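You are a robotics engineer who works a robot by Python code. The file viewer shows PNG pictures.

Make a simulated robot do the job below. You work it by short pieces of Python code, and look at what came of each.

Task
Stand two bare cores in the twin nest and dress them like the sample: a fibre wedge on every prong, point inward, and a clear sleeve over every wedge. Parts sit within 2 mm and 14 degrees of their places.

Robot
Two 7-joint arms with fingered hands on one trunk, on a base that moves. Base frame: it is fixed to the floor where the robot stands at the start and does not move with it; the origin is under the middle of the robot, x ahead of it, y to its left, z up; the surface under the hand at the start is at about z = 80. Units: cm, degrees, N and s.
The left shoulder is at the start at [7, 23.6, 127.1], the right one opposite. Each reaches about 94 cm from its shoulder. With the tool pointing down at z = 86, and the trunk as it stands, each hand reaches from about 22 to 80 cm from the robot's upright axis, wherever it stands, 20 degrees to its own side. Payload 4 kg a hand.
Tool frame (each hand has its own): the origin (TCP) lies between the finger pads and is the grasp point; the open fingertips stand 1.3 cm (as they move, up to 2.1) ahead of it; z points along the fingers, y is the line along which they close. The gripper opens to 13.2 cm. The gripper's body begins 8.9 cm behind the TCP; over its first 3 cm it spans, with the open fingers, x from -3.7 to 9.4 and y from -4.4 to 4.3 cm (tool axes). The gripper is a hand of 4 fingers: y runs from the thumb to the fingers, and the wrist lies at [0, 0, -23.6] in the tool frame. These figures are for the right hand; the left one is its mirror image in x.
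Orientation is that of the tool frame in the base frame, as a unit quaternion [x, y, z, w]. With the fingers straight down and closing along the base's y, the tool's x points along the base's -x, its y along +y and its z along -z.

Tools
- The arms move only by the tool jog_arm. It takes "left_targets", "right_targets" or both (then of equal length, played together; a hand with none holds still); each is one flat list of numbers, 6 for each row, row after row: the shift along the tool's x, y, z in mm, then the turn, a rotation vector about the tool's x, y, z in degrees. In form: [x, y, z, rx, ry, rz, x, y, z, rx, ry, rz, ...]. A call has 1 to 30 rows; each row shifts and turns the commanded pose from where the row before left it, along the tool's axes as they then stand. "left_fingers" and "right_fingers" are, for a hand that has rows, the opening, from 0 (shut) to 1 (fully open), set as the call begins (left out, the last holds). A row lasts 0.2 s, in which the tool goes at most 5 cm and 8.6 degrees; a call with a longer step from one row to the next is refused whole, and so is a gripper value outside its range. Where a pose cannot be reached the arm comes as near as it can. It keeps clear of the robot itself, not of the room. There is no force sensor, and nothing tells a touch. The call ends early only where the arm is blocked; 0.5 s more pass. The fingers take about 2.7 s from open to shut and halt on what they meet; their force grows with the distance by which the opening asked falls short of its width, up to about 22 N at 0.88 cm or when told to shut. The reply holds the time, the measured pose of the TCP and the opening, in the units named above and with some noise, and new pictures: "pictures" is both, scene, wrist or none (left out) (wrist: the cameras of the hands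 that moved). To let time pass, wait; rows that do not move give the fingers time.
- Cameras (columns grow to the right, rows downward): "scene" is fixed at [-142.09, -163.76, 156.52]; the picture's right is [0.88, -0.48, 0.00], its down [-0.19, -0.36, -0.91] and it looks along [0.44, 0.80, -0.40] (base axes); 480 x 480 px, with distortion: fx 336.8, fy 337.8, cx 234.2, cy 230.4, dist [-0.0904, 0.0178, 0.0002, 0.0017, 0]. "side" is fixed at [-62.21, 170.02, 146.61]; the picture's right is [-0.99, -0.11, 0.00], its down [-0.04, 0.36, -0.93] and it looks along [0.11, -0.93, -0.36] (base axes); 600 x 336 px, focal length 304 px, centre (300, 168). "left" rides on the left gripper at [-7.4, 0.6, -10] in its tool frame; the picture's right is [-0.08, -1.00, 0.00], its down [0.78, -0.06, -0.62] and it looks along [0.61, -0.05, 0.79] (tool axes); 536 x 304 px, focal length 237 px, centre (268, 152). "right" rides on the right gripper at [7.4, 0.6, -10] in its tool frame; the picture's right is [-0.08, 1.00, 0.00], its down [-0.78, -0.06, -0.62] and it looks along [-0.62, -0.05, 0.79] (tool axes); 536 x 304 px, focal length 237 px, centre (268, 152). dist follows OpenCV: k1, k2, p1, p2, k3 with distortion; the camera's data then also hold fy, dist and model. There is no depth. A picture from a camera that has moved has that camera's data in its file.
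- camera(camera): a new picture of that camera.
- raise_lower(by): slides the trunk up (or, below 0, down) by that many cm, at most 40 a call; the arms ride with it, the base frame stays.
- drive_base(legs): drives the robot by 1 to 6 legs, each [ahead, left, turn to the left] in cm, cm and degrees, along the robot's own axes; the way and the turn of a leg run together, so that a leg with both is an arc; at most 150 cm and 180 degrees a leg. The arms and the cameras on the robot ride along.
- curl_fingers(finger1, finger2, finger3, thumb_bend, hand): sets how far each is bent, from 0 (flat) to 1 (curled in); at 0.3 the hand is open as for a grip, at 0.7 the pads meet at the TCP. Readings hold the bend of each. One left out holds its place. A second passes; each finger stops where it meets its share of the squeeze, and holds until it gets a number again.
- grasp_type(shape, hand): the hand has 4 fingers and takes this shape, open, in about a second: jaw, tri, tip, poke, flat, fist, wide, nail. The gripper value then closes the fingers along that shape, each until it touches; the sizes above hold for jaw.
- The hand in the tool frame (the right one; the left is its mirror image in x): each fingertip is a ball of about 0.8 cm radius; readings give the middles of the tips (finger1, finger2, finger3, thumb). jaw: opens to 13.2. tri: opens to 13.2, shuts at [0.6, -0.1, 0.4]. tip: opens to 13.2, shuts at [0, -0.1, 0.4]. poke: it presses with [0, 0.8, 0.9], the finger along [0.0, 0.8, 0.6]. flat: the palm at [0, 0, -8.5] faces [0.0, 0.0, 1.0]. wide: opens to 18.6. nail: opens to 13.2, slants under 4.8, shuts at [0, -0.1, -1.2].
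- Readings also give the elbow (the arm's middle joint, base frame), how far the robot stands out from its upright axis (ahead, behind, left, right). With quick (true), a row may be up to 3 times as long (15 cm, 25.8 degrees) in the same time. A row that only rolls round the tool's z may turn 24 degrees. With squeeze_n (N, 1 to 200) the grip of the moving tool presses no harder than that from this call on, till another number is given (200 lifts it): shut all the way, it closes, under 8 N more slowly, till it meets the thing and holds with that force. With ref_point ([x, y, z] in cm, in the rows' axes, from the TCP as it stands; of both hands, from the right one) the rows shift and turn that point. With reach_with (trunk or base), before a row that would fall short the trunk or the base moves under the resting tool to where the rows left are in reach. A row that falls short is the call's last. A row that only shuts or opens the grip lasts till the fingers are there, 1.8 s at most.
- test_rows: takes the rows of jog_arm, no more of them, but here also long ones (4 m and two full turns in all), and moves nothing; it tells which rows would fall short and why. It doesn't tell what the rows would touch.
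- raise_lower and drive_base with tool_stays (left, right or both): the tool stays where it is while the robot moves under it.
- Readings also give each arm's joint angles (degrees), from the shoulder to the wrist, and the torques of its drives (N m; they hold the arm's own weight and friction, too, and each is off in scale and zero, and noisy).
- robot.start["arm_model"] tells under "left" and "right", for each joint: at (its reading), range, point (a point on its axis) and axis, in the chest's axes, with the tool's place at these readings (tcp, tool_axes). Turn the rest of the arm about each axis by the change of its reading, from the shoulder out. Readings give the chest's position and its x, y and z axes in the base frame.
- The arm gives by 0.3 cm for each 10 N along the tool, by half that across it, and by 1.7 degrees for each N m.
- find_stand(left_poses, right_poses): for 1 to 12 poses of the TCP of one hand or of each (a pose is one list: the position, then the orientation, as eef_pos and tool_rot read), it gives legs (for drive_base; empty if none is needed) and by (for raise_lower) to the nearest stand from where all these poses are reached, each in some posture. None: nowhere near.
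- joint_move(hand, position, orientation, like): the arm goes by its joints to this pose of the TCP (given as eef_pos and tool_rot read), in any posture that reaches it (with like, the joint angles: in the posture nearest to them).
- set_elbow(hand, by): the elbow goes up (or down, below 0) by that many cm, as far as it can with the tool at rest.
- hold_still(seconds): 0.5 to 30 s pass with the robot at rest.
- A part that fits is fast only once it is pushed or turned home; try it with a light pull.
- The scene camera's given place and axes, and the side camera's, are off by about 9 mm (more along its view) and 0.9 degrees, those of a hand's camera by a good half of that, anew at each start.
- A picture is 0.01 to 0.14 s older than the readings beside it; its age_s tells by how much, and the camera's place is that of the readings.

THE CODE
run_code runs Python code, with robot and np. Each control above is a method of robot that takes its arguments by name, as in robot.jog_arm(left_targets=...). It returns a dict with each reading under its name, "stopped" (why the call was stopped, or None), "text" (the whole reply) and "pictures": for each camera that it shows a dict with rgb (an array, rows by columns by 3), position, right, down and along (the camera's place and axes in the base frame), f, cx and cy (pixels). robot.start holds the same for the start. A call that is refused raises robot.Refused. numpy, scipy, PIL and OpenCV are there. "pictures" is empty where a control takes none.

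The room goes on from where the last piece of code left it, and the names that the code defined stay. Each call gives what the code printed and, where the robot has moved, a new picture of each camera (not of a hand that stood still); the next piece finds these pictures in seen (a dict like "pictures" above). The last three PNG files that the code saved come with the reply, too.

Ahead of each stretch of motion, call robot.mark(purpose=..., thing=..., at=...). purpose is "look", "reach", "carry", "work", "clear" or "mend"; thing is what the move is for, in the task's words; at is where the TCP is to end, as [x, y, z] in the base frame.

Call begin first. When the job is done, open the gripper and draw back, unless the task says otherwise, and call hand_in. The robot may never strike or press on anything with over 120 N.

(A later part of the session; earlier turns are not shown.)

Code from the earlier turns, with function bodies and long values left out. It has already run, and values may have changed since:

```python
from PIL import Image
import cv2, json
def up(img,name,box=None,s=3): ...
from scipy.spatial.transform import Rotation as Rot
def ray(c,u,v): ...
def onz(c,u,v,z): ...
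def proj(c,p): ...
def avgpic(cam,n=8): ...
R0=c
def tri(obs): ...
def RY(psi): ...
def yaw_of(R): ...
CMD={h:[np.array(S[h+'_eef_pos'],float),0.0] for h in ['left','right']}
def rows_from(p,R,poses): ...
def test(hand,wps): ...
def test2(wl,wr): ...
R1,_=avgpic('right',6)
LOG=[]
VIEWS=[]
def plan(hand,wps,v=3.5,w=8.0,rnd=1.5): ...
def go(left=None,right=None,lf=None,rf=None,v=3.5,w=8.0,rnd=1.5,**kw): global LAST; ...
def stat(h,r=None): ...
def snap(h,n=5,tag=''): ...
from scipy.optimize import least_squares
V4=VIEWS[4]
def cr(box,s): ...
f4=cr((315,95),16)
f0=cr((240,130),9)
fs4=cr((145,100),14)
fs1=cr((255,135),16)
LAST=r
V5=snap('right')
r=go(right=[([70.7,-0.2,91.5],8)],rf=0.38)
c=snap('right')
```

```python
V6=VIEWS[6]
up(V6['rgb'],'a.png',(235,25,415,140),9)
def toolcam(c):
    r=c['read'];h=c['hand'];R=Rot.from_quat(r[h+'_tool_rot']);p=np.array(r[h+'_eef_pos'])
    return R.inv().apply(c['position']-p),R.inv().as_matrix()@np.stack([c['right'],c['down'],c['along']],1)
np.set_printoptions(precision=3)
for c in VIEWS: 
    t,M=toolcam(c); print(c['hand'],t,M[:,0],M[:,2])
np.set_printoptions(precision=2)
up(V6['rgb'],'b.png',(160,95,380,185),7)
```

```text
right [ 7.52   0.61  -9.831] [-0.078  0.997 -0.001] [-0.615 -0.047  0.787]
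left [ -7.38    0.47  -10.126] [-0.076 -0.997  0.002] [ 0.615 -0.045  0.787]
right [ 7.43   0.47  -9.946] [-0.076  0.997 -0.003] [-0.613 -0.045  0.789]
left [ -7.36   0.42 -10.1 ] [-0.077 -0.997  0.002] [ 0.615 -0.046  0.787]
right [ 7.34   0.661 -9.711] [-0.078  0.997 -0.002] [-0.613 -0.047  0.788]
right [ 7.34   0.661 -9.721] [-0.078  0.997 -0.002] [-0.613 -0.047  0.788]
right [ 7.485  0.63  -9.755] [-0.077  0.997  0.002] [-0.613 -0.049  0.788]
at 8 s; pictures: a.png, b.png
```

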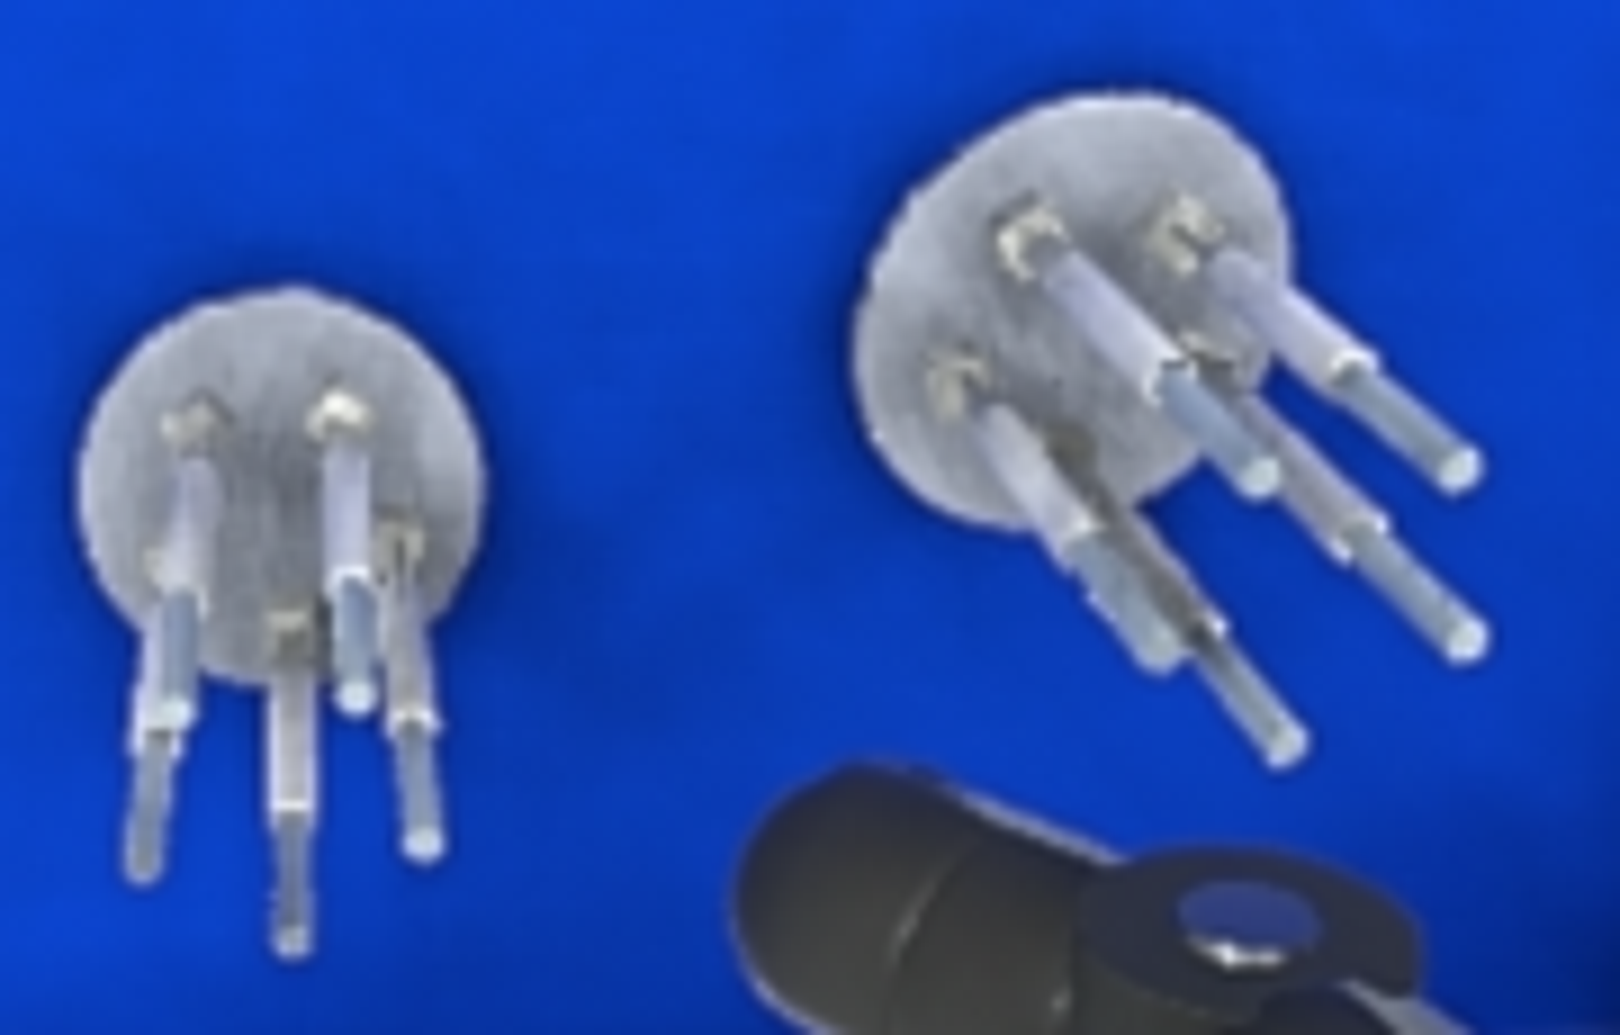

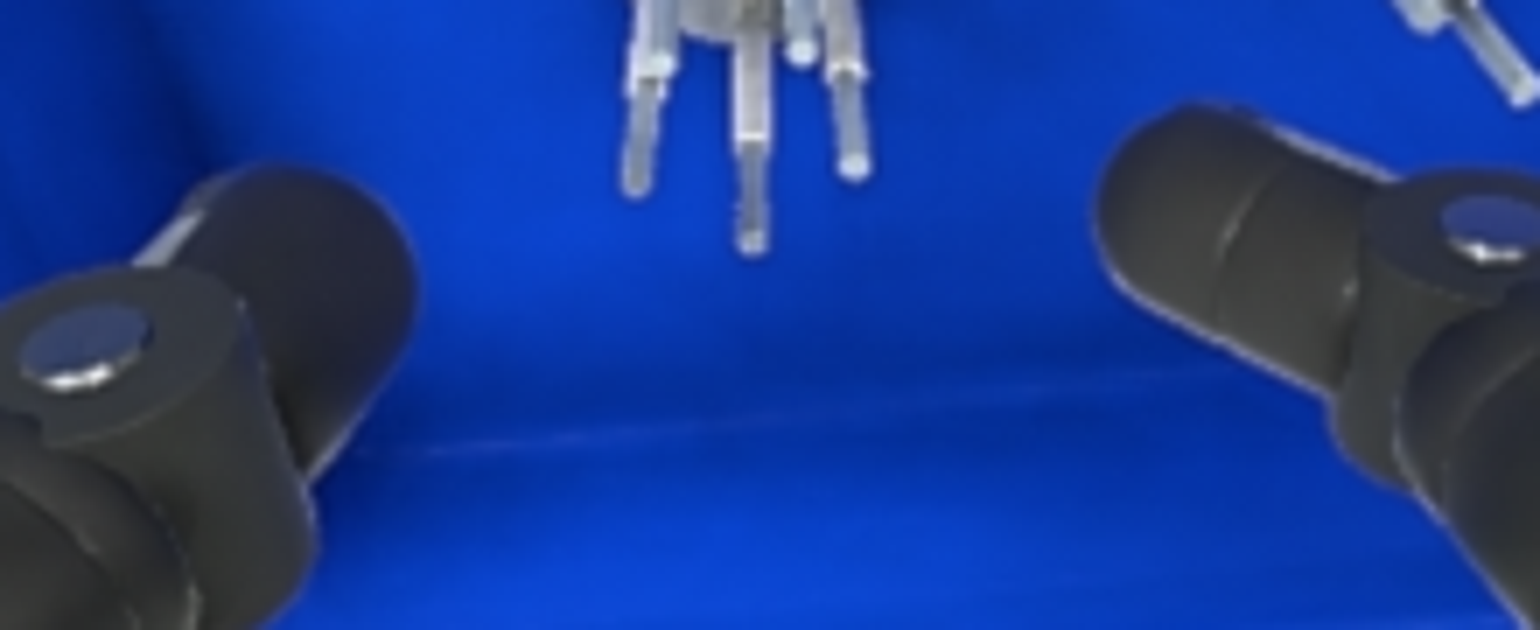

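```python
from scipy.ndimage import map_coordinates, gaussian_filter, gaussian_filter1d
for c in VIEWS:
    h=c['hand'];print(h,c['position'],np.array(c['read'][h+'_eef_pos']),c['cmd'],repr(c['along'].tolist()),repr(c['right'].tolist()))
print(VIEWS[4]['position'].tolist(),VIEWS[5]['position'].tolist(), LAST['right_eef_pos'], LAST['right_joint angles'])
def samp(img,uv):
    uv=np.asarray(uv,float); sh=uv.shape[:-1]; q=uv.reshape(-1,2)
    if img.ndim==2: return map_coordinates(img,[q[:,1]-.5,q[:,0]-.5],order=3,mode='nearest').reshape(sh)
    return np.stack([map_coordinates(img[...,k].astype(float),[q[:,1]-.5,q[:,0]-.5],order=3,mode='nearest') for k in range(img.shape[2])],-1).reshape(sh+(img.shape[2],))
def edge(img,uv,n,L=3.,sign=0,thr=6):
    """subpixel edge along normals n; returns points, strength"""
    ts=np.arange(-L-1,L+1.01,.125); t=np.stack([-n[:,1],n[:,0]],1)
    pr=sum(samp(img,uv[:,None]+ts[None,:,None]*n[:,None]+k*t[:,None]) for k in (-.7,0,.7))/3
    g=gaussian_filter1d(pr,4,axis=1,order=1)*8
    g=np.linalg.norm(g,axis=2) if g.ndim==3 else (np.abs(g) if sign==0 else g*sign)
    g[:,:8]=0;g[:,-8:]=0
    i=g.argmax(1);s=g.max(1);k=np.arange(len(i));a,b,cc=g[k,i-1],g[k,i],g[k,np.minimum(i+1,len(ts)-1)]
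    off=0.5*(a-cc)/np.minimum(a-2*b+cc,-1e-9)
    ok=(s>thr)&(i>8)&(i<len(ts)-9)
    return uv+(ts[i]+off*.125)[:,None]*n,s,ok
def show(c,name,box=None,s=6,pts=(),lines=(),gain=None):
    img=c['rgb']; 
    if gain: img=np.clip((img.astype(float)-gain[0])*255/(gain[1]-gain[0]),0,255).astype(np.uint8)
    box=box or (0,0,img.shape[1],img.shape[0]); box=tuple(int(b) for b in box)
    im=np.array(Image.fromarray(img).crop(box).resize(((box[2]-box[0])*s,(box[3]-box[1])*s),Image.BICUBIC))
    cols=[(255,0,0),(0,255,0),(255,255,0),(255,0,255),(0,255,255),(255,128,0)]
    for k,l in enumerate(lines):
        for ll in (l if isinstance(l,list) else [l]):
            q=((np.array(ll)-box[:2])*s-.5)*16
            cv2.polylines(im,[q.astype(np.int32)],False,cols[k%6],1,cv2.LINE_AA,4)
    for k,p in enumerate(pts):
        for q in np.atleast_2d(p):
            if len(q)==2 and np.all(np.isfinite(q)): cv2.circle(im,tuple((((q-box[:2])*s-.5)*16).astype(int).tolist()),28,cols[k%6],-1,cv2.LINE_AA,4)
    if name: Image.fromarray(im).save(name)
    return im
def ball(c,u,v,r,a0,a1,L=3):
    for it in range(3):
        a=np.radians(np.linspace(a0,a1,25)); n=np.stack([np.cos(a),np.sin(a)],1)
        e,s,ok=edge(c['rgb'],np.array([u,v])+r*n,n,L if it==0 else 1.5); e=e[ok]
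        f=least_squares(lambda x:np.hypot(*(e-x[:2]).T)-x[2],[u,v,r],loss='soft_l1',f_scale=.3); u,v,r=f.x
    return f.x,e
bl={}
bl[6,1]=ball(V6,331.5,125,15,120,270); bl[6,3]=ball(V6,202,136.5,17.5,-100,30)
bl[5,1]=ball(V5,412,119,14.5,140,270); bl[5,3]=ball(V5,130,141,17.5,-110,30)
for k in bl: print(k,bl[k][0],len(bl[k][1]))
a=show(V6,None,(170,95,370,175),7,pts=[bl[6,1][1],bl[6,3][1]])
b=np.hstack([show(V5,None,(80,105,180,175),7,pts=[bl[5,3][1]]),show(V5,None,(370,85,470,155),7,pts=[bl[5,1][1]])])
Image.fromarray(np.vstack([a,b])).save('a.png')
```

```text
right [ 36.09 -20.69 115.15] [ 43.61 -21.32 105.32] (array([ 43.61, -21.32, 105.32]), 0.0) [0.6146000000000001, -0.0488, -0.7873] [0.0783, 0.997, -0.0007]
left [ 52.7   17.96 123.32] [ 45.3   17.47 113.21] (array([ 45.3 ,  17.47, 113.21]), 0.0) [-0.6168, -0.047, -0.7857] [0.0759, -0.9971, -0.0001]
right [ 42.45 -20.7  115.15] [ 49.86 -21.19 105.19] (array([ 49.8 , -21.24, 105.24]), 0.0) [0.6114, -0.0461, -0.79] [0.0765, 0.9971, 0.0008999999999999999]
left [ 58.88  17.86 123.23] [ 51.48  17.42 113.16] (array([ 51.42,  17.44, 113.18]), 0.0) [-0.6184, -0.0474, -0.7845] [0.077, -0.997, -0.0005]
right [ 53.99  -9.38 108.86] [ 61.33 -10.06  99.15] (array([ 61.5, -10. ,  99. ]), np.float64(0.0)) [0.6134, -0.0482, -0.7883] [0.0781, 0.9970000000000001, -0.0002]
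right [ 53.98  -9.37 108.9 ] [ 61.32 -10.05  99.18] (array([ 61.5, -10. ,  99. ]), np.float64(0.0)) [0.6134, -0.0483, -0.7883] [0.0781, 0.9970000000000001, -0.0003]
right [ 63.19  -0.69 101.35] [70.67 -0.27 91.58] (array([70.7, -0.2, 91.5]), np.float64(8.0)) [0.6126, 0.0369, -0.7896] [-0.0627, 0.9981, -0.002]
[53.989999999999995, -9.38, 108.85999999999999] [53.98, -9.37, 108.9] [70.67, -0.27, 91.58] [100.2, -7.1, -127.6, 52.1, -63.6, 31.1, 55.2]
(6, 1) [332.75 126.02  16.04] 25
(6, 3) [201.1  137.13  18.29] 25
(5, 1) [412.97 120.52  15.75] 25
(5, 3) [128.15 143.86  19.73] 25
at 8 s; pictures: a.png
```

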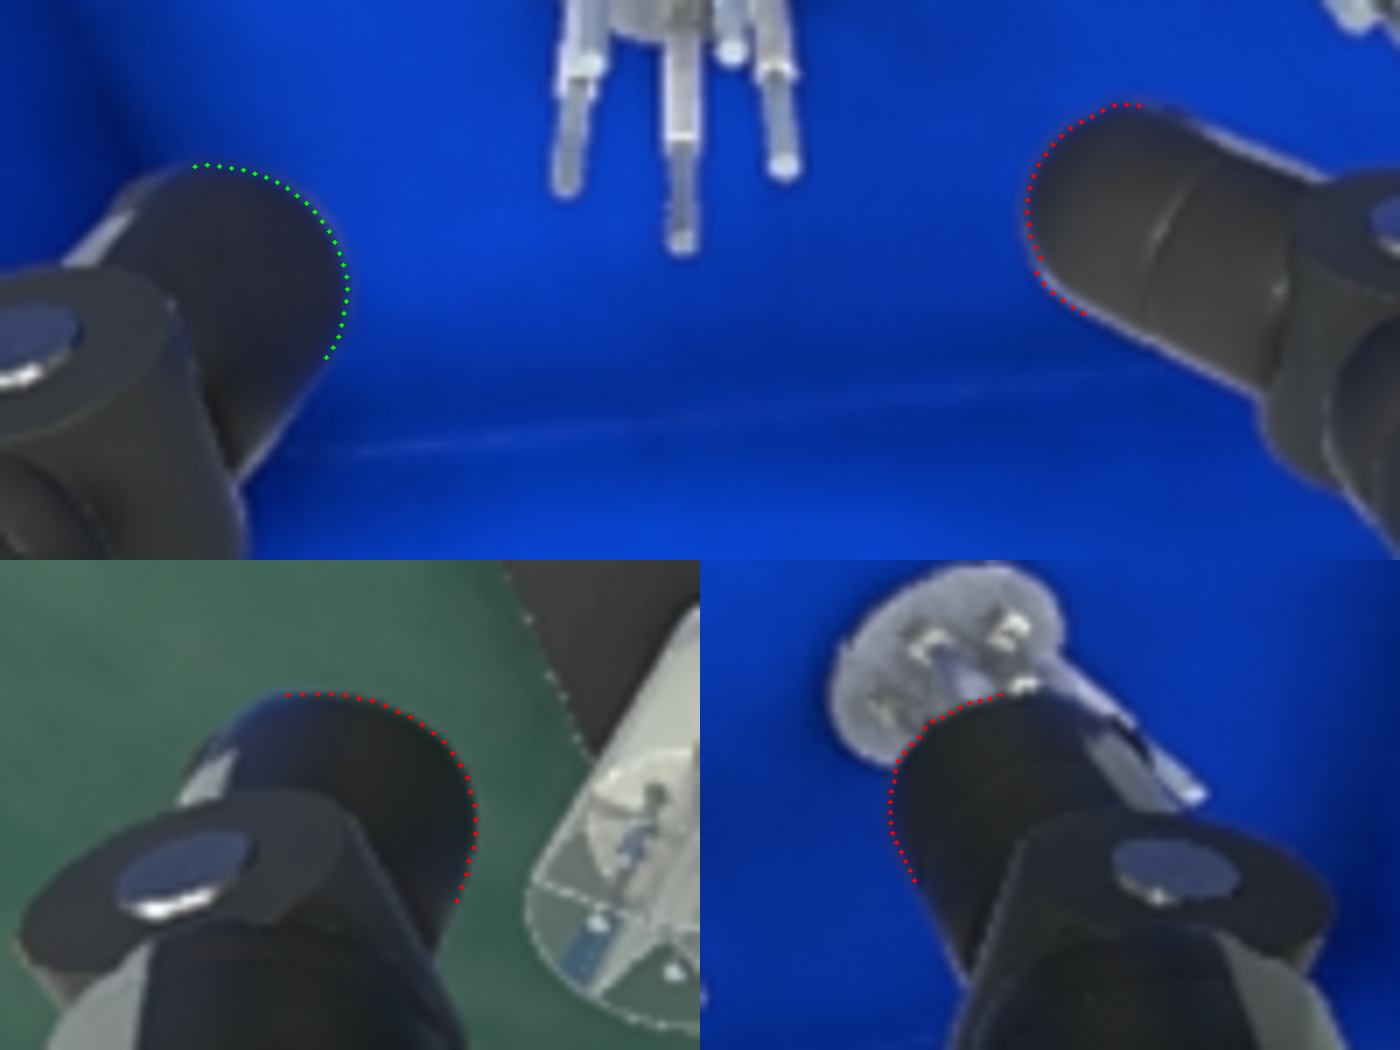

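```python
def orth(M):
    U,_,Vt=np.linalg.svd(M); return U@Vt
def nomM(h):
    s=1 if h=='right' else -1
    a=np.array([-0.614*s,-0.047,0.788]); r=np.array([-0.077,0.997*s,0]); a/=np.linalg.norm(a); r-=a*(r@a); r/=np.linalg.norm(r)
    return np.stack([r,np.cross(a,r),a],1)
NOM={'right':(np.array([7.42,0.58,-9.9]),nomM('right')),'left':(np.array([-7.42,0.52,-10.0]),nomM('left'))}
print(NOM)
TH={}; PRI={}
def par(name,val,sig):
    val=np.atleast_1d(np.array(val,float)); TH[name]=val.copy(); PRI[name]=(val.copy(),np.ones(len(val))*sig)
for h in NOM: par('cam'+h,np.zeros(6),np.array([.35,.35,.35,.4,.4,.4]))
def addview(i):
    c=VIEWS[i];h=c['hand'];r=c['read']
    Rc=Rot.from_matrix(orth(np.stack([c['right'],c['down'],c['along']],1)@NOM[h][1].T))
    pc=c['position']-Rc.apply(NOM[h][0]); pr=np.array(r[h+'_eef_pos']); Rr=Rot.from_quat(r[h+'_tool_rot'])
    c['pc'],c['pr'],c['Rc'],c['Rr']=pc,pr,Rc,Rr
    c['p0']=(pc+pr+c['cmd'][0])/3; c['R0']=Rot.concatenate([Rc,Rr,RY(c['cmd'][1])]).mean().as_matrix()
    par('v%d'%i,np.zeros(6),np.array([.06,.06,.06,.08,.08,.08]))
def rv(x): return cv2.Rodrigues(np.radians(np.array(x,float)))[0]
def tool(i,th=None):
    th=th or TH; c=VIEWS[i]; d=th['v%d'%i]
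    return c['p0']+d[:3], rv(d[3:])@c['R0']
def cam(i,th=None):
    th=th or TH; c=VIEWS[i];h=c['hand'];p,R=tool(i,th);k=th['cam'+h]
    M=R@rv(k[3:])@NOM[h][1]
    return dict(position=p+R@(NOM[h][0]+k[:3]),right=M[:,0],down=M[:,1],along=M[:,2],f=237.3,cx=268.,cy=152.,rgb=c['rgb'])
for i in range(len(VIEWS)): addview(i)
OBS=[]  # dict(view, deps, fn(th,cam)->res)
def solve(free,obs=None,verbose=True):
    obs=OBS if obs is None else obs
    obs=[o for o in obs if any(d in free for d in o['deps'])]
    idx={};n=0
    for k in free: idx[k]=slice(n,n+len(TH[k])); n+=len(TH[k])
    def ev(o): return o['fn'](TH,cam(o['view']))
    for it in range(12):
        H=np.zeros((n,n));g=np.zeros(n)
        for k in free:
            w=1/PRI[k][1]**2; H[idx[k],idx[k]]+=np.diag(w); g[idx[k]]+=w*(TH[k]-PRI[k][0])
        for o in obs:
            r0=ev(o)
            if len(r0)==0: continue
            cols=[];J=[]
            for k in o['deps']:
                if k not in idx: continue
                for j in range(len(TH[k])):
                    TH[k][j]+=1e-4; J.append((ev(o)-r0)/1e-4); TH[k][j]-=1e-4; cols.append(idx[k].start+j)
            J=np.array(J).T; s=o['sig']; w=1/(1+(r0/o.get('rob',0.6))**2)/s**2
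            H[np.ix_(cols,cols)]+=J.T@(J*w[:,None]); g[cols]+=J.T@(w*r0)
        dx=-np.linalg.solve(H,g)
        for k in free: TH[k]+=dx[idx[k]]
        if np.abs(dx).max()<2e-3: break
    C=np.sqrt(np.diag(np.linalg.inv(H)))
    if verbose:
        for k in free:
            if verbose>1 or k[0]!='v': print(k,np.round(TH[k],3).tolist(),'+-',C[idx[k]])
    return {k:C[idx[k]] for k in free}
def vdeps(i): return ['v%d'%i,'cam'+VIEWS[i]['hand']]
def rmobs(tag,view=None):
    OBS[:]=[o for o in OBS if not(o['tag']==tag and (view is None or o['view']==view))]
def addpts(i,tag,deps,fn,uv,sig=0.4,rob=1.5):
    rmobs(tag,i); uv=np.array(uv,float)
    OBS.append(dict(view=i,tag=tag,deps=vdeps(i)+deps,sig=sig,rob=rob,fn=lambda th,c:(proj(c,fn(th))-uv).ravel(),e=uv))
def resid(view=None):
    for o in OBS:
        if view is None or o['view']==view:
            r=o['fn'](TH,cam(o['view'])); print(o['view'],o['tag'],len(r),'rms %.2f'%np.sqrt(np.mean(r**2)) if len(r) else '',end=' | ')
    print()
def addball(i,k,e,sig=1.0):
    tip=np.array(VIEWS[i]['read'][VIEWS[i]['hand']+'_fingertips'][k]); h=VIEWS[i]['hand']; rmobs('ball%d'%k,i)
    d=np.c_[(e-[268,152])/237.3,np.ones(len(e))]; d/=np.linalg.norm(d,axis=1)[:,None]
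    def fn(th,c):
        kk=th['cam'+h]; M=rv(kk[3:])@NOM[h][1]; q=M.T@(tip+th['tip%d'%k+h]-NOM[h][0]-kk[:3]); D=np.linalg.norm(q)
        return (np.arccos(d@q/D)-np.arcsin(th['rb'][0 if k<3 else 1]/D))*237.3
    OBS.append(dict(view=i,tag='ball%d'%k,deps=['cam'+h,'rb','tip%d'%k+h],sig=sig,fn=fn,e=e))
par('rb',[.83,.93],.08)
for h in NOM:
    for k in range(4): par('tip%d'%k+h,[0,0,0],.04)
for (i,k) in bl: addball(i,k,bl[i,k][1])
# cores
par('coredim',[1.15,6.95,2.12,0.3],np.array([.1,.5,.1,.2]))  # prong circle, tip height, disc radius, disc thickness
par('coreA',[71.2,0,79.9,8.5],np.array([2,2,2,20])); par('coreB',[68.9,6.8,79.9,-12],np.array([2,2,2,20]))
def tips(th,n,ks=range(5),h=None):
    x=th[n];d=th['coredim'];a=np.radians(x[3]+72*np.array(list(ks)))
    return np.c_[x[0]+d[0]*np.cos(a),x[1]+d[0]*np.sin(a),np.full(len(a),x[2]+(d[1] if h is None else h))]
f6=cr((235,25),9)
addpts(4,'tipsA',['coreA','coredim'],lambda th:tips(th,'coreA'),[f4(*p) for p in [(712,955),(868,845),(815,715),(612,750),(558,895)]])
addpts(6,'tipsA',['coreA','coredim'],lambda th:tips(th,'coreA'),[f6(*p) for p in [(292,939),(423,842),(356,694),(176,711),(144,866)]])
addpts(0,'tipsA',['coreA','coredim'],lambda th:tips(th,'coreA',[4]),[f0(1352,652)])
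addpts(6,'tipsB',['coreB','coredim'],lambda th:tips(th,'coreB'),[f6(*p) for p in [(1283,745),(1464,637),(1459,467),(1261,472),(1160,648)]])
for n,v,oo in [('pA',[65.44,-24.4,82.52],[(4,(452/3,301/3)),(0,f0(184,352)),(2,fs1(25,105))]),('pB',[65.16,-16.08,82.55],[(4,(655/3,279/3)),(0,f0(592,316)),(2,fs1(820,40))])]:
    par(n,v,3)
    for i,uv in oo: addpts(i,n,[n],lambda th,n=n:th[n],[uv],sig=.6)
solve(list(TH)); resid()
```

```text
{'right': (array([ 7.42,  0.58, -9.9 ]), array([[-0.08, -0.79, -0.61],
       [ 1.  , -0.06, -0.05],
       [-0.  , -0.62,  0.79]])), 'left': (array([ -7.42,   0.52, -10.  ]), array([[-0.08,  0.79,  0.61],
       [-1.  , -0.06, -0.05],
       [ 0.  , -0.62,  0.79]]))}
camright [-0.567, -0.073, -0.2, 0.103, -0.318, 0.314] +- [0.06 0.06 0.06 0.22 0.24 0.17]
camleft [0.0, 0.0, 0.0, 0.0, 0.0, 0.0] +- [0.35 0.35 0.35 0.4  0.4  0.4 ]
rb [0.746, 0.927] +- [0.03 0.03]
tip0right [0.0, 0.0, 0.0] +- [0.04 0.04 0.04]
tip1right [-0.002, 0.046, -0.011] +- [0.03 0.04 0.04]
tip2right [0.0, 0.0, 0.0] +- [0.04 0.04 0.04]
tip3right [0.01, -0.045, 0.014] +- [0.04 0.04 0.04]
tip0left [0.0, 0.0, 0.0] +- [0.04 0.04 0.04]
tip1left [0.0, 0.0, 0.0] +- [0.04 0.04 0.04]
tip2left [0.0, 0.0, 0.0] +- [0.04 0.04 0.04]
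tip3left [0.0, 0.0, 0.0] +- [0.04 0.04 0.04]
coredim [1.153, 6.986, 2.12, 0.3] +- [0.02 0.47 0.1  0.2 ]
coreA [71.978, -0.371, 80.174, 8.65] +- [0.16 0.07 0.52 0.59]
coreB [69.773, 7.007, 80.205, 5.21] +- [0.15 0.18 0.55 0.61]
pA [66.095, -24.631, 83.013] +- [0.17 0.15 0.23]
pB [65.823, -16.338, 83.061] +- [0.16 0.12 0.26]
6 ball1 25 rms 0.93 | 6 ball3 25 rms 0.30 | 5 ball1 25 rms 0.41 | 5 ball3 25 rms 0.56 | 4 tipsA 10 rms 0.13 | 6 tipsA 10 rms 0.09 | 0 tipsA 2 rms 0.10 | 6 tipsB 10 rms 0.13 | 4 pA 2 rms 0.06 | 0 pA 2 rms 0.20 | 2 pA 2 rms 0.26 | 4 pB 2 rms 0.03 | 0 pB 2 rms 0.06 | 2 pB 2 rms 0.05 |
at 8 s; pictures: none, as the robot has not moved
```

```python
def tcam(h,th=None):
    k=(th or TH)['cam'+h]; M=rv(k[3:])@NOM[h][1]
    return dict(position=NOM[h][0]+k[:3],right=M[:,0],down=M[:,1],along=M[:,2],f=237.3,cx=268.,cy=152.)
def onx(c,u,v,x):
    o,d=ray(c,u,v); return o+d*(x-o[0])/d[0]
tc=tcam('right')
for n,uv,x in [('DIP',(373.7,127.3),.95),('PIP',(432,179),1.0),('thIP',(172.3,144.3),1.05),('thMP',(99,198),1.1),('DIP open',(437.5,128.5),.95),('thIP open',(107.5,149),1.05),('idle DIP',(527,81),3.2),('idle PIP',(523,128),3.3)]:
    print(n,onx(tc,*uv,x))
```

```text
DIP [ 0.95  4.61 -1.35]
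PIP [ 1.    5.33 -4.62]
thIP [ 1.05 -4.18 -1.76]
thMP [ 1.1  -5.75 -4.73]
DIP open [ 0.95  7.07 -1.76]
thIP open [ 1.05 -7.11 -1.79]
idle DIP [ 3.2   8.64 -2.61]
idle PIP [ 3.3   6.32 -5.3 ]
at 8 s; pictures: none, as the robot has not moved
```

```python
robot.mark(purpose='reach',thing='bare core',at=[71.5,-0.33,86.2])
r=go(right=[([71.48,-0.33,89],8.6),([71.48,-0.33,86.2],8.6,1.8)],rf=0.27)
c=snap('right'); addview(len(VIEWS)-1)
def grip(h,val,n=None):
    global LAST
    a={h+'_targets':[0.]*6,h+'_fingers':float(val)}
    if n: a['squeeze_n']=n
    r=robot.jog_arm(**a); LAST=r; LOG.append((r,{k:(CMD[k][0].copy(),CMD[k][1]) for k in CMD}))
    stat(h); print(r[h+'_fingertips'][1],r[h+'_fingertips'][3],r['stopped']); return r
i=len(VIEWS)-1
show(c,'a.png',(180,40,400,200),7,pts=[proj(cam(i),tips(TH,'coreA')),proj(cam(i),tips(TH,'coreB'))])
print(r['right_fingertips'])
```

```text
right cmd [71.48 -0.33 86.2 ] 8.6 err [-0.08  0.11 -0.02] rot [-0.25  0.33 -0.11] grip 3.59 j7 52.7 t 8.8
view 7 right 
[[2.29, 10.09, -1.23], [-0.05, 2.55, 0.5], [-2.35, 10.18, -1.16], [-0.01, -2.82, 0.39]]
at 9 s; pictures: scene, right, side, a.png
```

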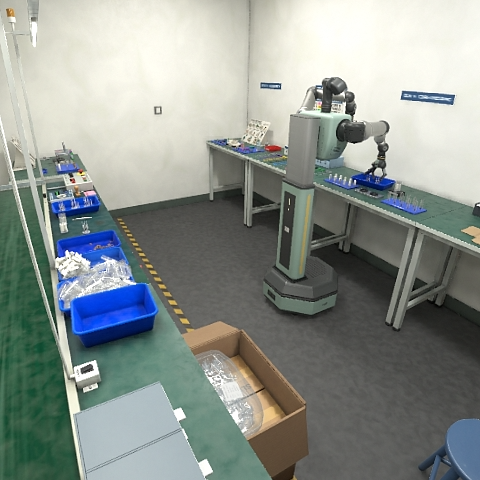

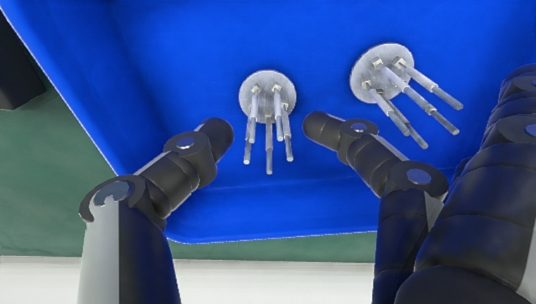

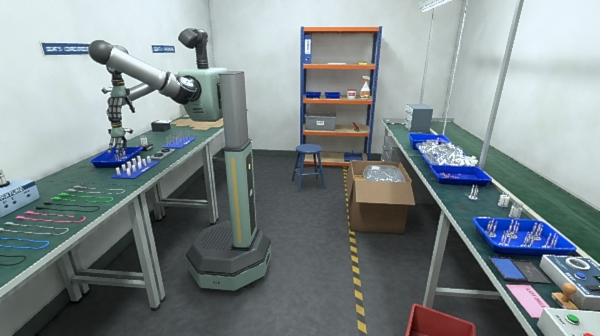

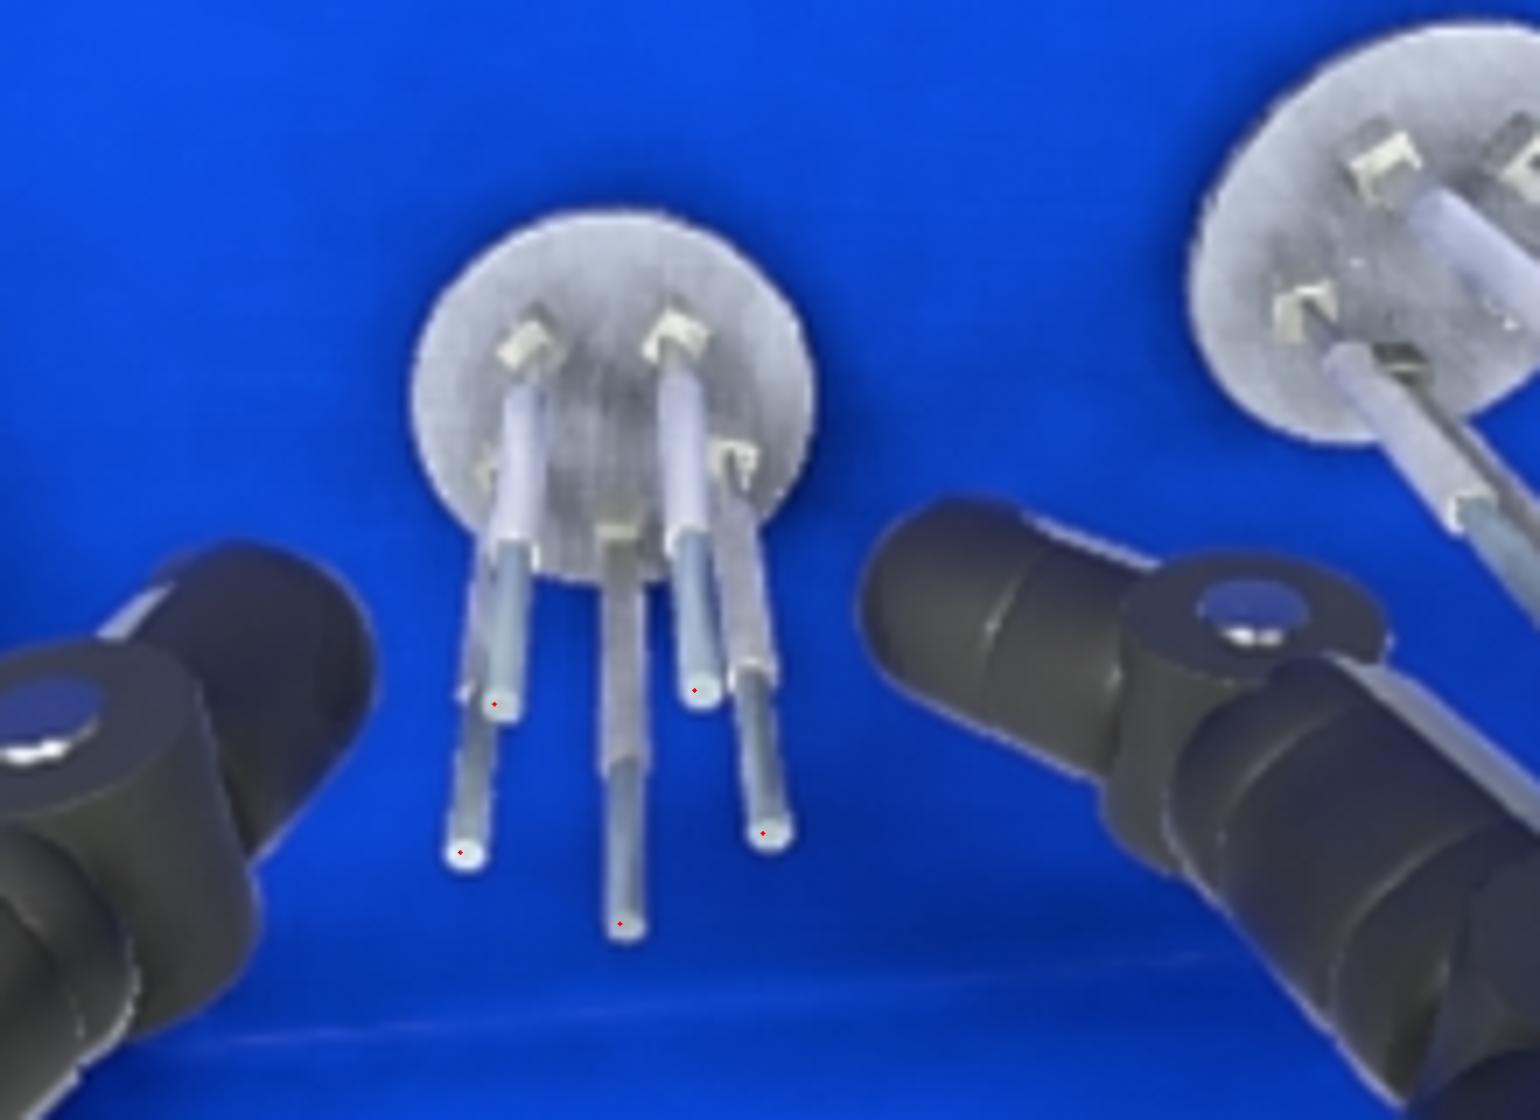

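```python
f7=cr((180,40),7)
addpts(7,'tipsA',['coreA','coredim'],lambda th:tips(th,'coreA'),[f7(*p) for p in [(625,925),(770,832),(702,690),(501,705),(466,854)]])
r=grip('right',0.0,10)
c=snap('right'); addview(len(VIEWS)-1); i=len(VIEWS)-1
show(c,'a.png',(180,40,400,200),7,pts=[proj(cam(i),tips(TH,'coreA'))])
```

```text
right cmd [71.48 -0.33 86.2 ] 8.6 err [-0.08  0.1   0.  ] rot [-0.25  0.33 -0.11] grip 1.21 j7 52.7 t 10.7
[-0.02, 1.07, 0.38] [-0.03, -1.54, 0.34] None
view 8 right
at 11 s; pictures: scene, right, side, a.png
```

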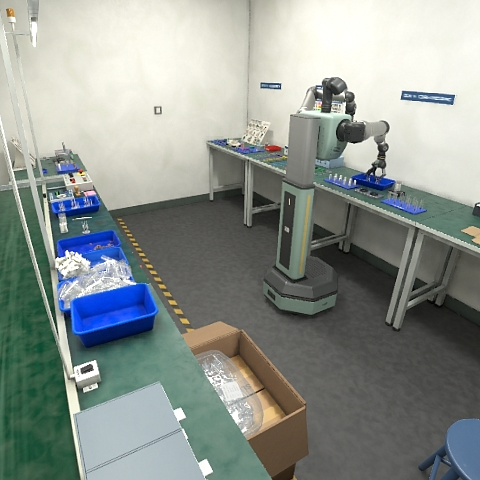

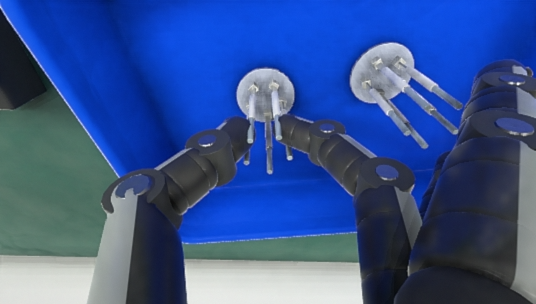

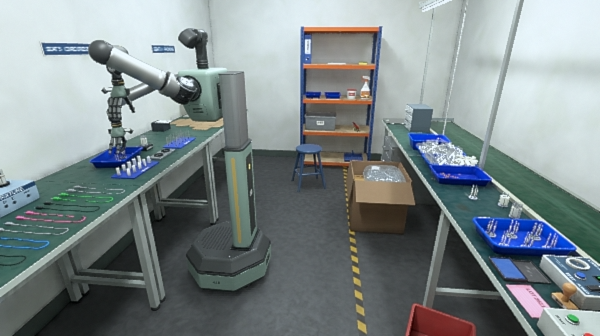

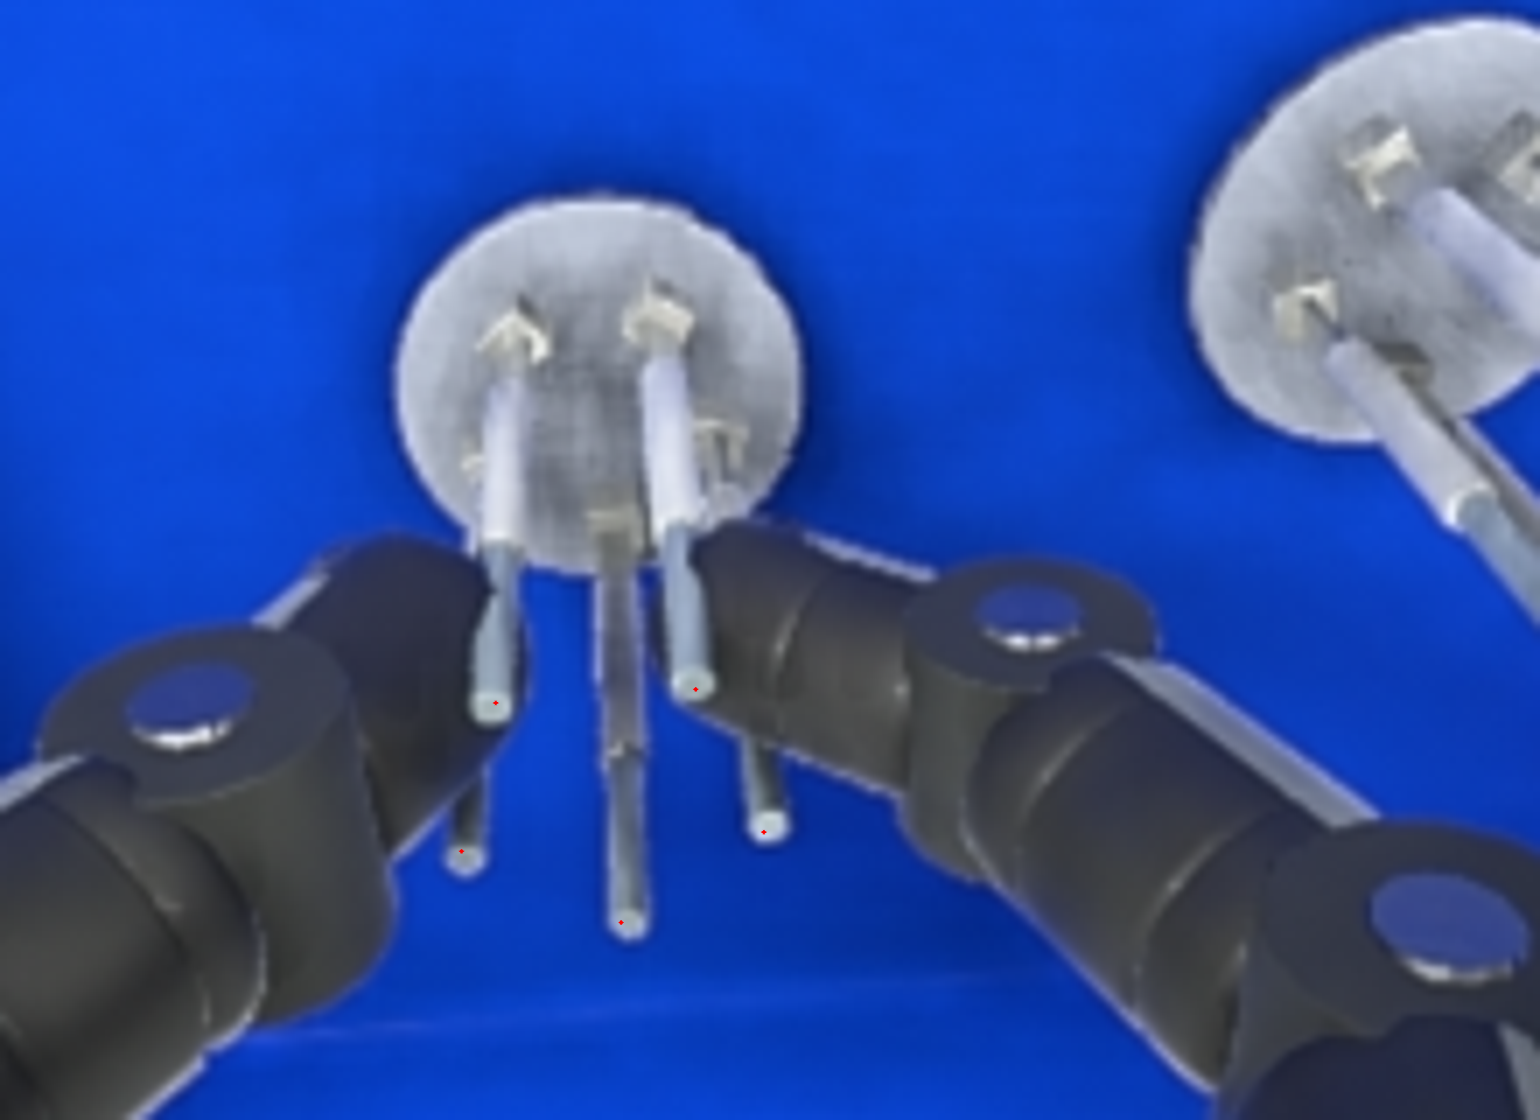

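```python
print(LAST['right_fingertips'],LAST['right_bend'])
def addcurve(i,tag,deps,fn,L=2.5,sig=0.7,sign=0,thr=6,keep=None,gray=False):
    """fn(th,cam)->(P,T) points and tangents in world"""
    rmobs(tag,i); c=cam(i); P,T=fn(TH,c); uv=proj(c,P); t=proj(c,P+1e-3*T)-uv; t/=np.linalg.norm(t,axis=1)[:,None]; n=np.c_[t[:,1],-t[:,0]]
    m=(uv[:,0]>4)&(uv[:,0]<532)&(uv[:,1]>3)&(uv[:,1]<301)&((P-c['position'])@c['along']>1)
    if keep is not None: m&=keep(uv,P)
    if m.sum()==0: return 0
    img=c['rgb'].astype(float); img=img.mean(2) if (gray or sign) else img
    e,s,ok=edge(img,uv[m],n[m],L,sign,thr); id_=np.where(m)[0][ok]; e=e[ok]; nn=n[id_]
    if len(e)==0: return 0
    OBS.append(dict(view=i,tag=tag,deps=vdeps(i)+deps,sig=sig,e=e,fn=lambda th,c:((proj(c,fn(th,c)[0][id_])-e)*nn).sum(1)))
    return len(e)
def circ(cx,cy,z,r,n=48):
    a=np.linspace(0,2*np.pi,n,endpoint=False); return np.c_[cx+r*np.cos(a),cy+r*np.sin(a),np.full(n,z)],np.c_[-np.sin(a),np.cos(a),np.zeros(n)]
def rect(x,n=14):
    cx,cy,z,yaw,lx,ly=x; a=np.radians(yaw); ex=np.array([np.cos(a),np.sin(a),0]); ey=np.array([-np.sin(a),np.cos(a),0]); o=np.array([cx,cy,z])
    C=[o+lx/2*ex*i+ly/2*ey*j for i,j in((1,-1),(1,1),(-1,1),(-1,-1))]; s=np.linspace(.05,.95,n)[:,None]
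    return np.vstack([C[k]+(C[(k+1)%4]-C[k])*s for k in range(4)]),np.vstack([np.tile((C[(k+1)%4]-C[k])/np.linalg.norm(C[(k+1)%4]-C[k]),(n,1)) for k in range(4)])
def corners(x):
    cx,cy,z,yaw,lx,ly=x; a=np.radians(yaw); ex=np.array([np.cos(a),np.sin(a),0]); ey=np.array([-np.sin(a),np.cos(a),0]); o=np.array([cx,cy,z])
    return np.array([o+lx/2*ex*i+ly/2*ey*j for i,j in((1,-1),(1,1),(-1,1),(-1,-1))])
big=np.array([3,3,1,10,3,3.])
par('plate',[50.7,-10.9,80.8,0,9,20],big); par('sboard',[53,-38,80.8,0,12,26],big); par('wboard',[51,17,80.8,0,12,26],big)
def cpts(i,n,d): addpts(i,n+'C',[n],lambda th,ks=list(d):corners(th[n])[ks],np.array(list(d.values()))/3,sig=.7)
cpts(0,'plate',{0:(835,336),1:(1218,298),2:(1263,127),3:(821,175)})
cpts(2,'plate',{0:(828,222),1:(1255,178),3:(811,20)})
cpts(3,'plate',{0:(1547,52),1:(1168,27),2:(1115,192),3:(1448,212)})
cpts(0,'sboard',{1:(761,393),2:(719,151),3:(193,210)})
cpts(2,'sboard',{1:(746,294),3:(103,64)})
cpts(4,'sboard',{1:(387,99)})
cpts(3,'sboard',{2:(1503,238)})
cpts(3,'wboard',{2:(590,186),3:(1030,211)})
cpts(0,'wboard',{3:(1376,78)})
cpts(4,'wboard',{0:(1213,2)})
solve(list(TH)); resid()
c0=cam(0)
for uv in [(940,252),(880,252),(1000,250),(899,252),(980,250),(1128,233)]: print(onz(c0,uv[0]/3,uv[1]/3,TH['plate'][2]+.7))
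```

```text
[[2.37, 9.51, -0.58], [-0.02, 1.07, 0.38], [-2.36, 9.5, -0.63], [-0.03, -1.54, 0.34]] [0.09, 0.69, 0.09, 0.65]
camright [-0.574, -0.096, -0.201, 0.017, -0.289, 0.288] +- [0.05 0.06 0.06 0.18 0.18 0.15]
camleft [0.037, 0.171, -0.082, -0.215, 0.04, -0.004] +- [0.25 0.27 0.26 0.26 0.3  0.23]
rb [0.747, 0.927] +- [0.03 0.03]
tip0right [0.0, 0.0, 0.0] +- [0.04 0.04 0.04]
tip1right [-0.002, 0.045, -0.012] +- [0.03 0.04 0.04]
tip2right [0.0, 0.0, 0.0] +- [0.04 0.04 0.04]
tip3right [0.01, -0.045, 0.017] +- [0.03 0.04 0.04]
tip0left [0.0, 0.0, 0.0] +- [0.04 0.04 0.04]
tip1left [0.0, 0.0, 0.0] +- [0.04 0.04 0.04]
tip2left [0.0, 0.0, 0.0] +- [0.04 0.04 0.04]
tip3left [0.0, 0.0, 0.0] +- [0.04 0.04 0.04]
coredim [1.151, 6.989, 2.12, 0.3] +- [0.02 0.47 0.1  0.2 ]
coreA [71.952, -0.354, 80.2, 8.713] +- [0.13 0.06 0.5  0.41]
coreB [69.755, 7.012, 80.228, 5.219] +- [0.14 0.16 0.54 0.61]
pA [66.085, -24.597, 83.004] +- [0.15 0.13 0.22]
pB [65.808, -16.308, 83.068] +- [0.15 0.1  0.24]
plate [51.065, -10.74, 81.149, 1.301, 8.397, 19.99] +- [0.1  0.11 0.2  0.24 0.08 0.13]
sboard [52.71, -38.267, 80.798, 1.24, 13.408, 25.94] +- [0.13 0.18 0.19 0.26 0.1  0.18]
wboard [51.523, 16.86, 80.713, 1.329, 13.432, 26.091] +- [0.12 0.22 0.24 0.36 0.11 0.26]
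6 ball1 25 rms 0.93 | 6 ball3 25 rms 0.33 | 5 ball1 25 rms 0.39 | 5 ball3 25 rms 0.57 | 4 tipsA 10 rms 0.13 | 6 tipsA 10 rms 0.09 | 0 tipsA 2 rms 0.06 | 6 tipsB 10 rms 0.12 | 4 pA 2 rms 0.07 | 0 pA 2 rms 0.14 | 2 pA 2 rms 0.23 | 4 pB 2 rms 0.05 | 0 pB 2 rms 0.10 | 2 pB 2 rms 0.04 | 7 tipsA 10 rms 0.11 | 0 plateC 8 rms 0.28 | 2 plateC 6 rms 0.20 | 3 plateC 8 rms 0.22 | 0 sboardC 6 rms 0.12 | 2 sboardC 4 rms 0.16 | 4 sboardC 2 rms 0.11 | 3 sboardC 2 rms 0.23 | 3 wboardC 4 rms 0.07 | 0 wboardC 2 rms 0.09 | 4 wboardC 2 rms 0.08 | 
[ 51.   -15.27  81.85]
[ 50.76 -18.2   81.85]
[ 51.14 -12.35  81.85]
[ 50.84 -17.28  81.85]
[ 51.06 -13.33  81.85]
[50.8  -6.29 81.85]
at 11 s; pictures: none, as the robot has not moved
```

```python
par('nestR',[51,-15.27],1); par('nestL',[50.8,-6.29],1); par('ring',[81.85,2.95,2.17],np.array([.5,.2,.2]))
def ringfn(n,which):
    def fn(th,c):
        x=th[n];z,ro,ri=th['ring']; P,T=circ(x[0],x[1],z,ro if which=='o' else ri); return P,T
    return fn
def ringkeep(i,n,which):
    c=cam(i)
    def k(uv,P):
        rad=P[:,:2]-TH[n]; d=c['position'][:2]-P[:,:2]; s=(rad*d).sum(1)/np.linalg.norm(rad,axis=1)/np.linalg.norm(c['position']-P,axis=1)
        return s<-0.03 if which=='o' else s>0.03
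    return k
def rectkeep(i,n):
    c=cam(i); P0,T0=rect(TH[n]); N=np.c_[T0[:,1],-T0[:,0]]
    return lambda uv,P:((c['position'][:2]-P[:,:2])*N).sum(1)<0
def fingerfree(i):
    """mask of pixels clear of the own fingers (capsule model)"""
    c=VIEWS[i];h=c['hand'];tp=np.array(c['read'][h+'_fingertips']);tc=tcam(h);m=np.zeros((304,536),np.uint8)
    for k in range(4):
        t=tp[k]; s=1 if k<3 else -1; w=abs(t[1])
        if k<3:
            dip=np.array([t[0],np.interp(w,[1,3.2,7.4,10.1],[2.9,4.6,7.1,8.65]),np.interp(w,[1,3.2,7.4,10.1],[-1.1,-1.35,-1.76,-2.6])]); pip=np.array([t[0],np.interp(w,[1,3.2,7.4,10.1],[4.4,5.3,6.6,6.3]),-4.8]); base=np.array([t[0],3.6,-9])
        else:
            dip=np.array([0,-np.interp(w,[1,3.5,7.5],[2.5,4.2,7.1]),-1.75]); pip=np.array([0,-np.interp(w,[1,3.5,7.5],[4.7,5.75,7]),-4.75]); base=np.array([0,-3.6,-9])
        for a,b,r in((t,dip,1.1),(dip,pip,1.45),(pip,base,1.6)):
            for q in np.linspace(a,b,10):
                d=(q-tc['position'])@tc['along']
                if d<1.5: continue
                uv=proj(tc,q)[0]; cv2.circle(m,(int(uv[0]),int(uv[1])),int(237*r/d*np.linalg.norm(q-tc['position'])/d)+2,1,-1)
    return m==0
def both(i,k=None):
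    m=fingerfree(i)
    return lambda uv,P: m[np.clip(uv[:,1],0,303).astype(int),np.clip(uv[:,0],0,535).astype(int)]&(k(uv,P) if k else True)
def addfixed(i,L=2.5,names=('plate','sboard','wboard','nestR','nestL'),extra=None):
    ex=extra or (lambda uv,P:True)
    for n in names:
        if n[0]=='n':
            for w in 'oi':
                k=ringkeep(i,n,w); addcurve(i,n+w,[n,'ring'],ringfn(n,w),L,sig=.6,keep=both(i,lambda uv,P:k(uv,P)&ex(uv,P)),sign=(1 if w=='o' else -1)*SG(i,n))
        else:
            k=rectkeep(i,n); addcurve(i,n,[n],lambda th,c,n=n:rect(th[n]),L,sig=.7,keep=both(i,lambda uv,P:k(uv,P)&ex(uv,P)))
def SG(i,n):
    c=cam(i);P,T=circ(*TH[n],81.8,2); uv=proj(c,P); t=proj(c,P+1e-3*T)-uv; nn=np.c_[t[:,1],-t[:,0]]
    return np.sign((nn*(uv-uv.mean(0))).sum())
def discfn(n):
    def fn(th,c):
        x=th[n];d=th['coredim']; P,T=circ(x[0],x[1],x[2],d[2]); far=((P[:,:2]-x[:2])@(c['position'][:2]-x[:2]))<d[2]**2
        P[far,2]+=d[3]; return P,T
    return fn
addpts(7,'tipsB',['coreB','coredim'],lambda th:tips(th,'coreB',[0,1,2]),[(423,144.5),(454,131),(459,105.5)],sig=1.5); rmobs('tipsB',7)
for rep in range(2):
    for i in (0,1,2,3,4): addfixed(i,L=2.5 if rep==0 else 1.5)
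    for i,n in ((4,'coreA'),(6,'coreA'),(7,'coreA'),(6,'coreB'),(7,'coreB'),(8,'coreB')): addcurve(i,'disc'+n,[n,'coredim'],discfn(n),L=3 if rep==0 else 1.5,keep=both(i),thr=20)
    solve(list(TH),verbose=rep)
resid()
def showobs(i,name,box=None,s=3,lines=()): return show(cam(i),name,box,s,pts=[o['e'] for o in OBS if o['view']==i],lines=lines)
showobs(2,'a.png'); showobs(3,'b.png',(170,0,536,100),4); showobs(7,'c.png',(220,30,470,180),6)
```

```text
camright [-0.62, -0.1, -0.221, -0.131, -0.057, 0.431] +- [0.04 0.05 0.06 0.08 0.11 0.12]
camleft [0.097, 0.059, -0.129, -0.324, 0.044, 0.001] +- [0.21 0.2  0.2  0.21 0.26 0.17]
rb [0.744, 0.938] +- [0.03 0.03]
tip0right [0.0, 0.0, 0.0] +- [0.04 0.04 0.04]
tip1right [-0.01, 0.046, -0.019] +- [0.03 0.04 0.04]
tip2right [0.0, 0.0, 0.0] +- [0.04 0.04 0.04]
tip3right [0.017, -0.045, 0.026] +- [0.03 0.04 0.04]
tip0left [0.0, 0.0, 0.0] +- [0.04 0.04 0.04]
tip1left [0.0, 0.0, 0.0] +- [0.04 0.04 0.04]
tip2left [0.0, 0.0, 0.0] +- [0.04 0.04 0.04]
tip3left [0.0, 0.0, 0.0] +- [0.04 0.04 0.04]
coredim [1.161, 6.386, 2.033, 0.047] +- [0.01 0.06 0.02 0.04]
coreA [71.997, -0.334, 80.701, 8.518] +- [0.08 0.05 0.15 0.39]
coreB [69.861, 7.16, 80.636, 4.993] +- [0.07 0.09 0.15 0.6 ]
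pA [65.982, -24.582, 82.934] +- [0.14 0.11 0.21]
pB [65.735, -16.295, 83.007] +- [0.14 0.08 0.23]
plate [51.018, -10.738, 81.212, 1.205, 8.472, 20.002] +- [0.07 0.07 0.15 0.17 0.05 0.09]
sboard [52.62, -38.283, 80.808, 1.135, 13.438, 26.064] +- [0.1  0.12 0.15 0.17 0.07 0.11]
wboard [51.513, 16.855, 80.784, 1.128, 13.453, 25.996] +- [0.09 0.16 0.17 0.21 0.09 0.16]
nestR [51.145, -15.227] +- [0.07 0.06]
nestL [50.964, -6.214] +- [0.07 0.08]
ring [82.068, 2.9, 2.073] +- [0.14 0.02 0.01]
6 ball1 25 rms 0.92 | 6 ball3 25 rms 0.39 | 5 ball1 25 rms 0.32 | 5 ball3 25 rms 0.53 | 4 tipsA 10 rms 0.14 | 6 tipsA 10 rms 0.10 | 0 tipsA 2 rms 0.15 | 6 tipsB 10 rms 0.16 | 4 pA 2 rms 0.08 | 0 pA 2 rms 0.06 | 2 pA 2 rms 0.17 | 4 pB 2 rms 0.05 | 0 pB 2 rms 0.17 | 2 pB 2 rms 0.13 | 7 tipsA 10 rms 0.11 | 0 plateC 8 rms 0.36 | 2 plateC 6 rms 0.40 | 3 plateC 8 rms 0.51 | 0 sboardC 6 rms 0.57 | 2 sboardC 4 rms 0.82 | 4 sboardC 2 rms 0.56 | 3 sboardC 2 rms 0.73 | 3 wboardC 4 rms 0.33 | 0 wboardC 2 rms 0.24 | 4 wboardC 2 rms 0.13 | 0 plate 27 rms 0.15 | 0 sboard 20 rms 0.20 | 0 nestRo 26 rms 0.10 | 0 nestRi 21 rms 0.14 | 0 nestLo 19 rms 0.13 | 0 nestLi 21 rms 0.16 | 1 plate 21 rms 0.12 | 1 wboard 21 rms 0.15 | 1 nestRo 12 rms 0.15 | 1 nestRi 8 rms 0.15 | 1 nestLo 11 rms 0.20 | 1 nestLi 6 rms 0.12 | 2 plate 34 rms 0.09 | 2 sboard 28 rms 0.24 | 2 wboard 1 rms 0.05 | 2 nestRo 27 rms 0.09 | 2 nestRi 19 rms 0.15 | 2 nestLo 26 rms 0.07 | 2 nestLi 21 rms 0.12 | 3 plate 28 rms 0.15 | 3 sboard 3 rms 0.21 | 3 wboard 34 rms 0.22 | 3 nestRo 25 rms 0.20 | 3 nestRi 22 rms 0.15 | 3 nestLo 25 rms 0.18 | 3 nestLi 22 rms 0.14 | 4 sboard 8 rms 0.23 | 4 disccoreA 44 rms 0.38 | 6 disccoreA 43 rms 0.19 | 7 disccoreA 43 rms 0.21 | 6 disccoreB 42 rms 0.28 | 7 disccoreB 41 rms 0.30 | 8 disccoreB 40 rms 0.27 |
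at 11 s; pictures: a.png, b.png, c.png
```

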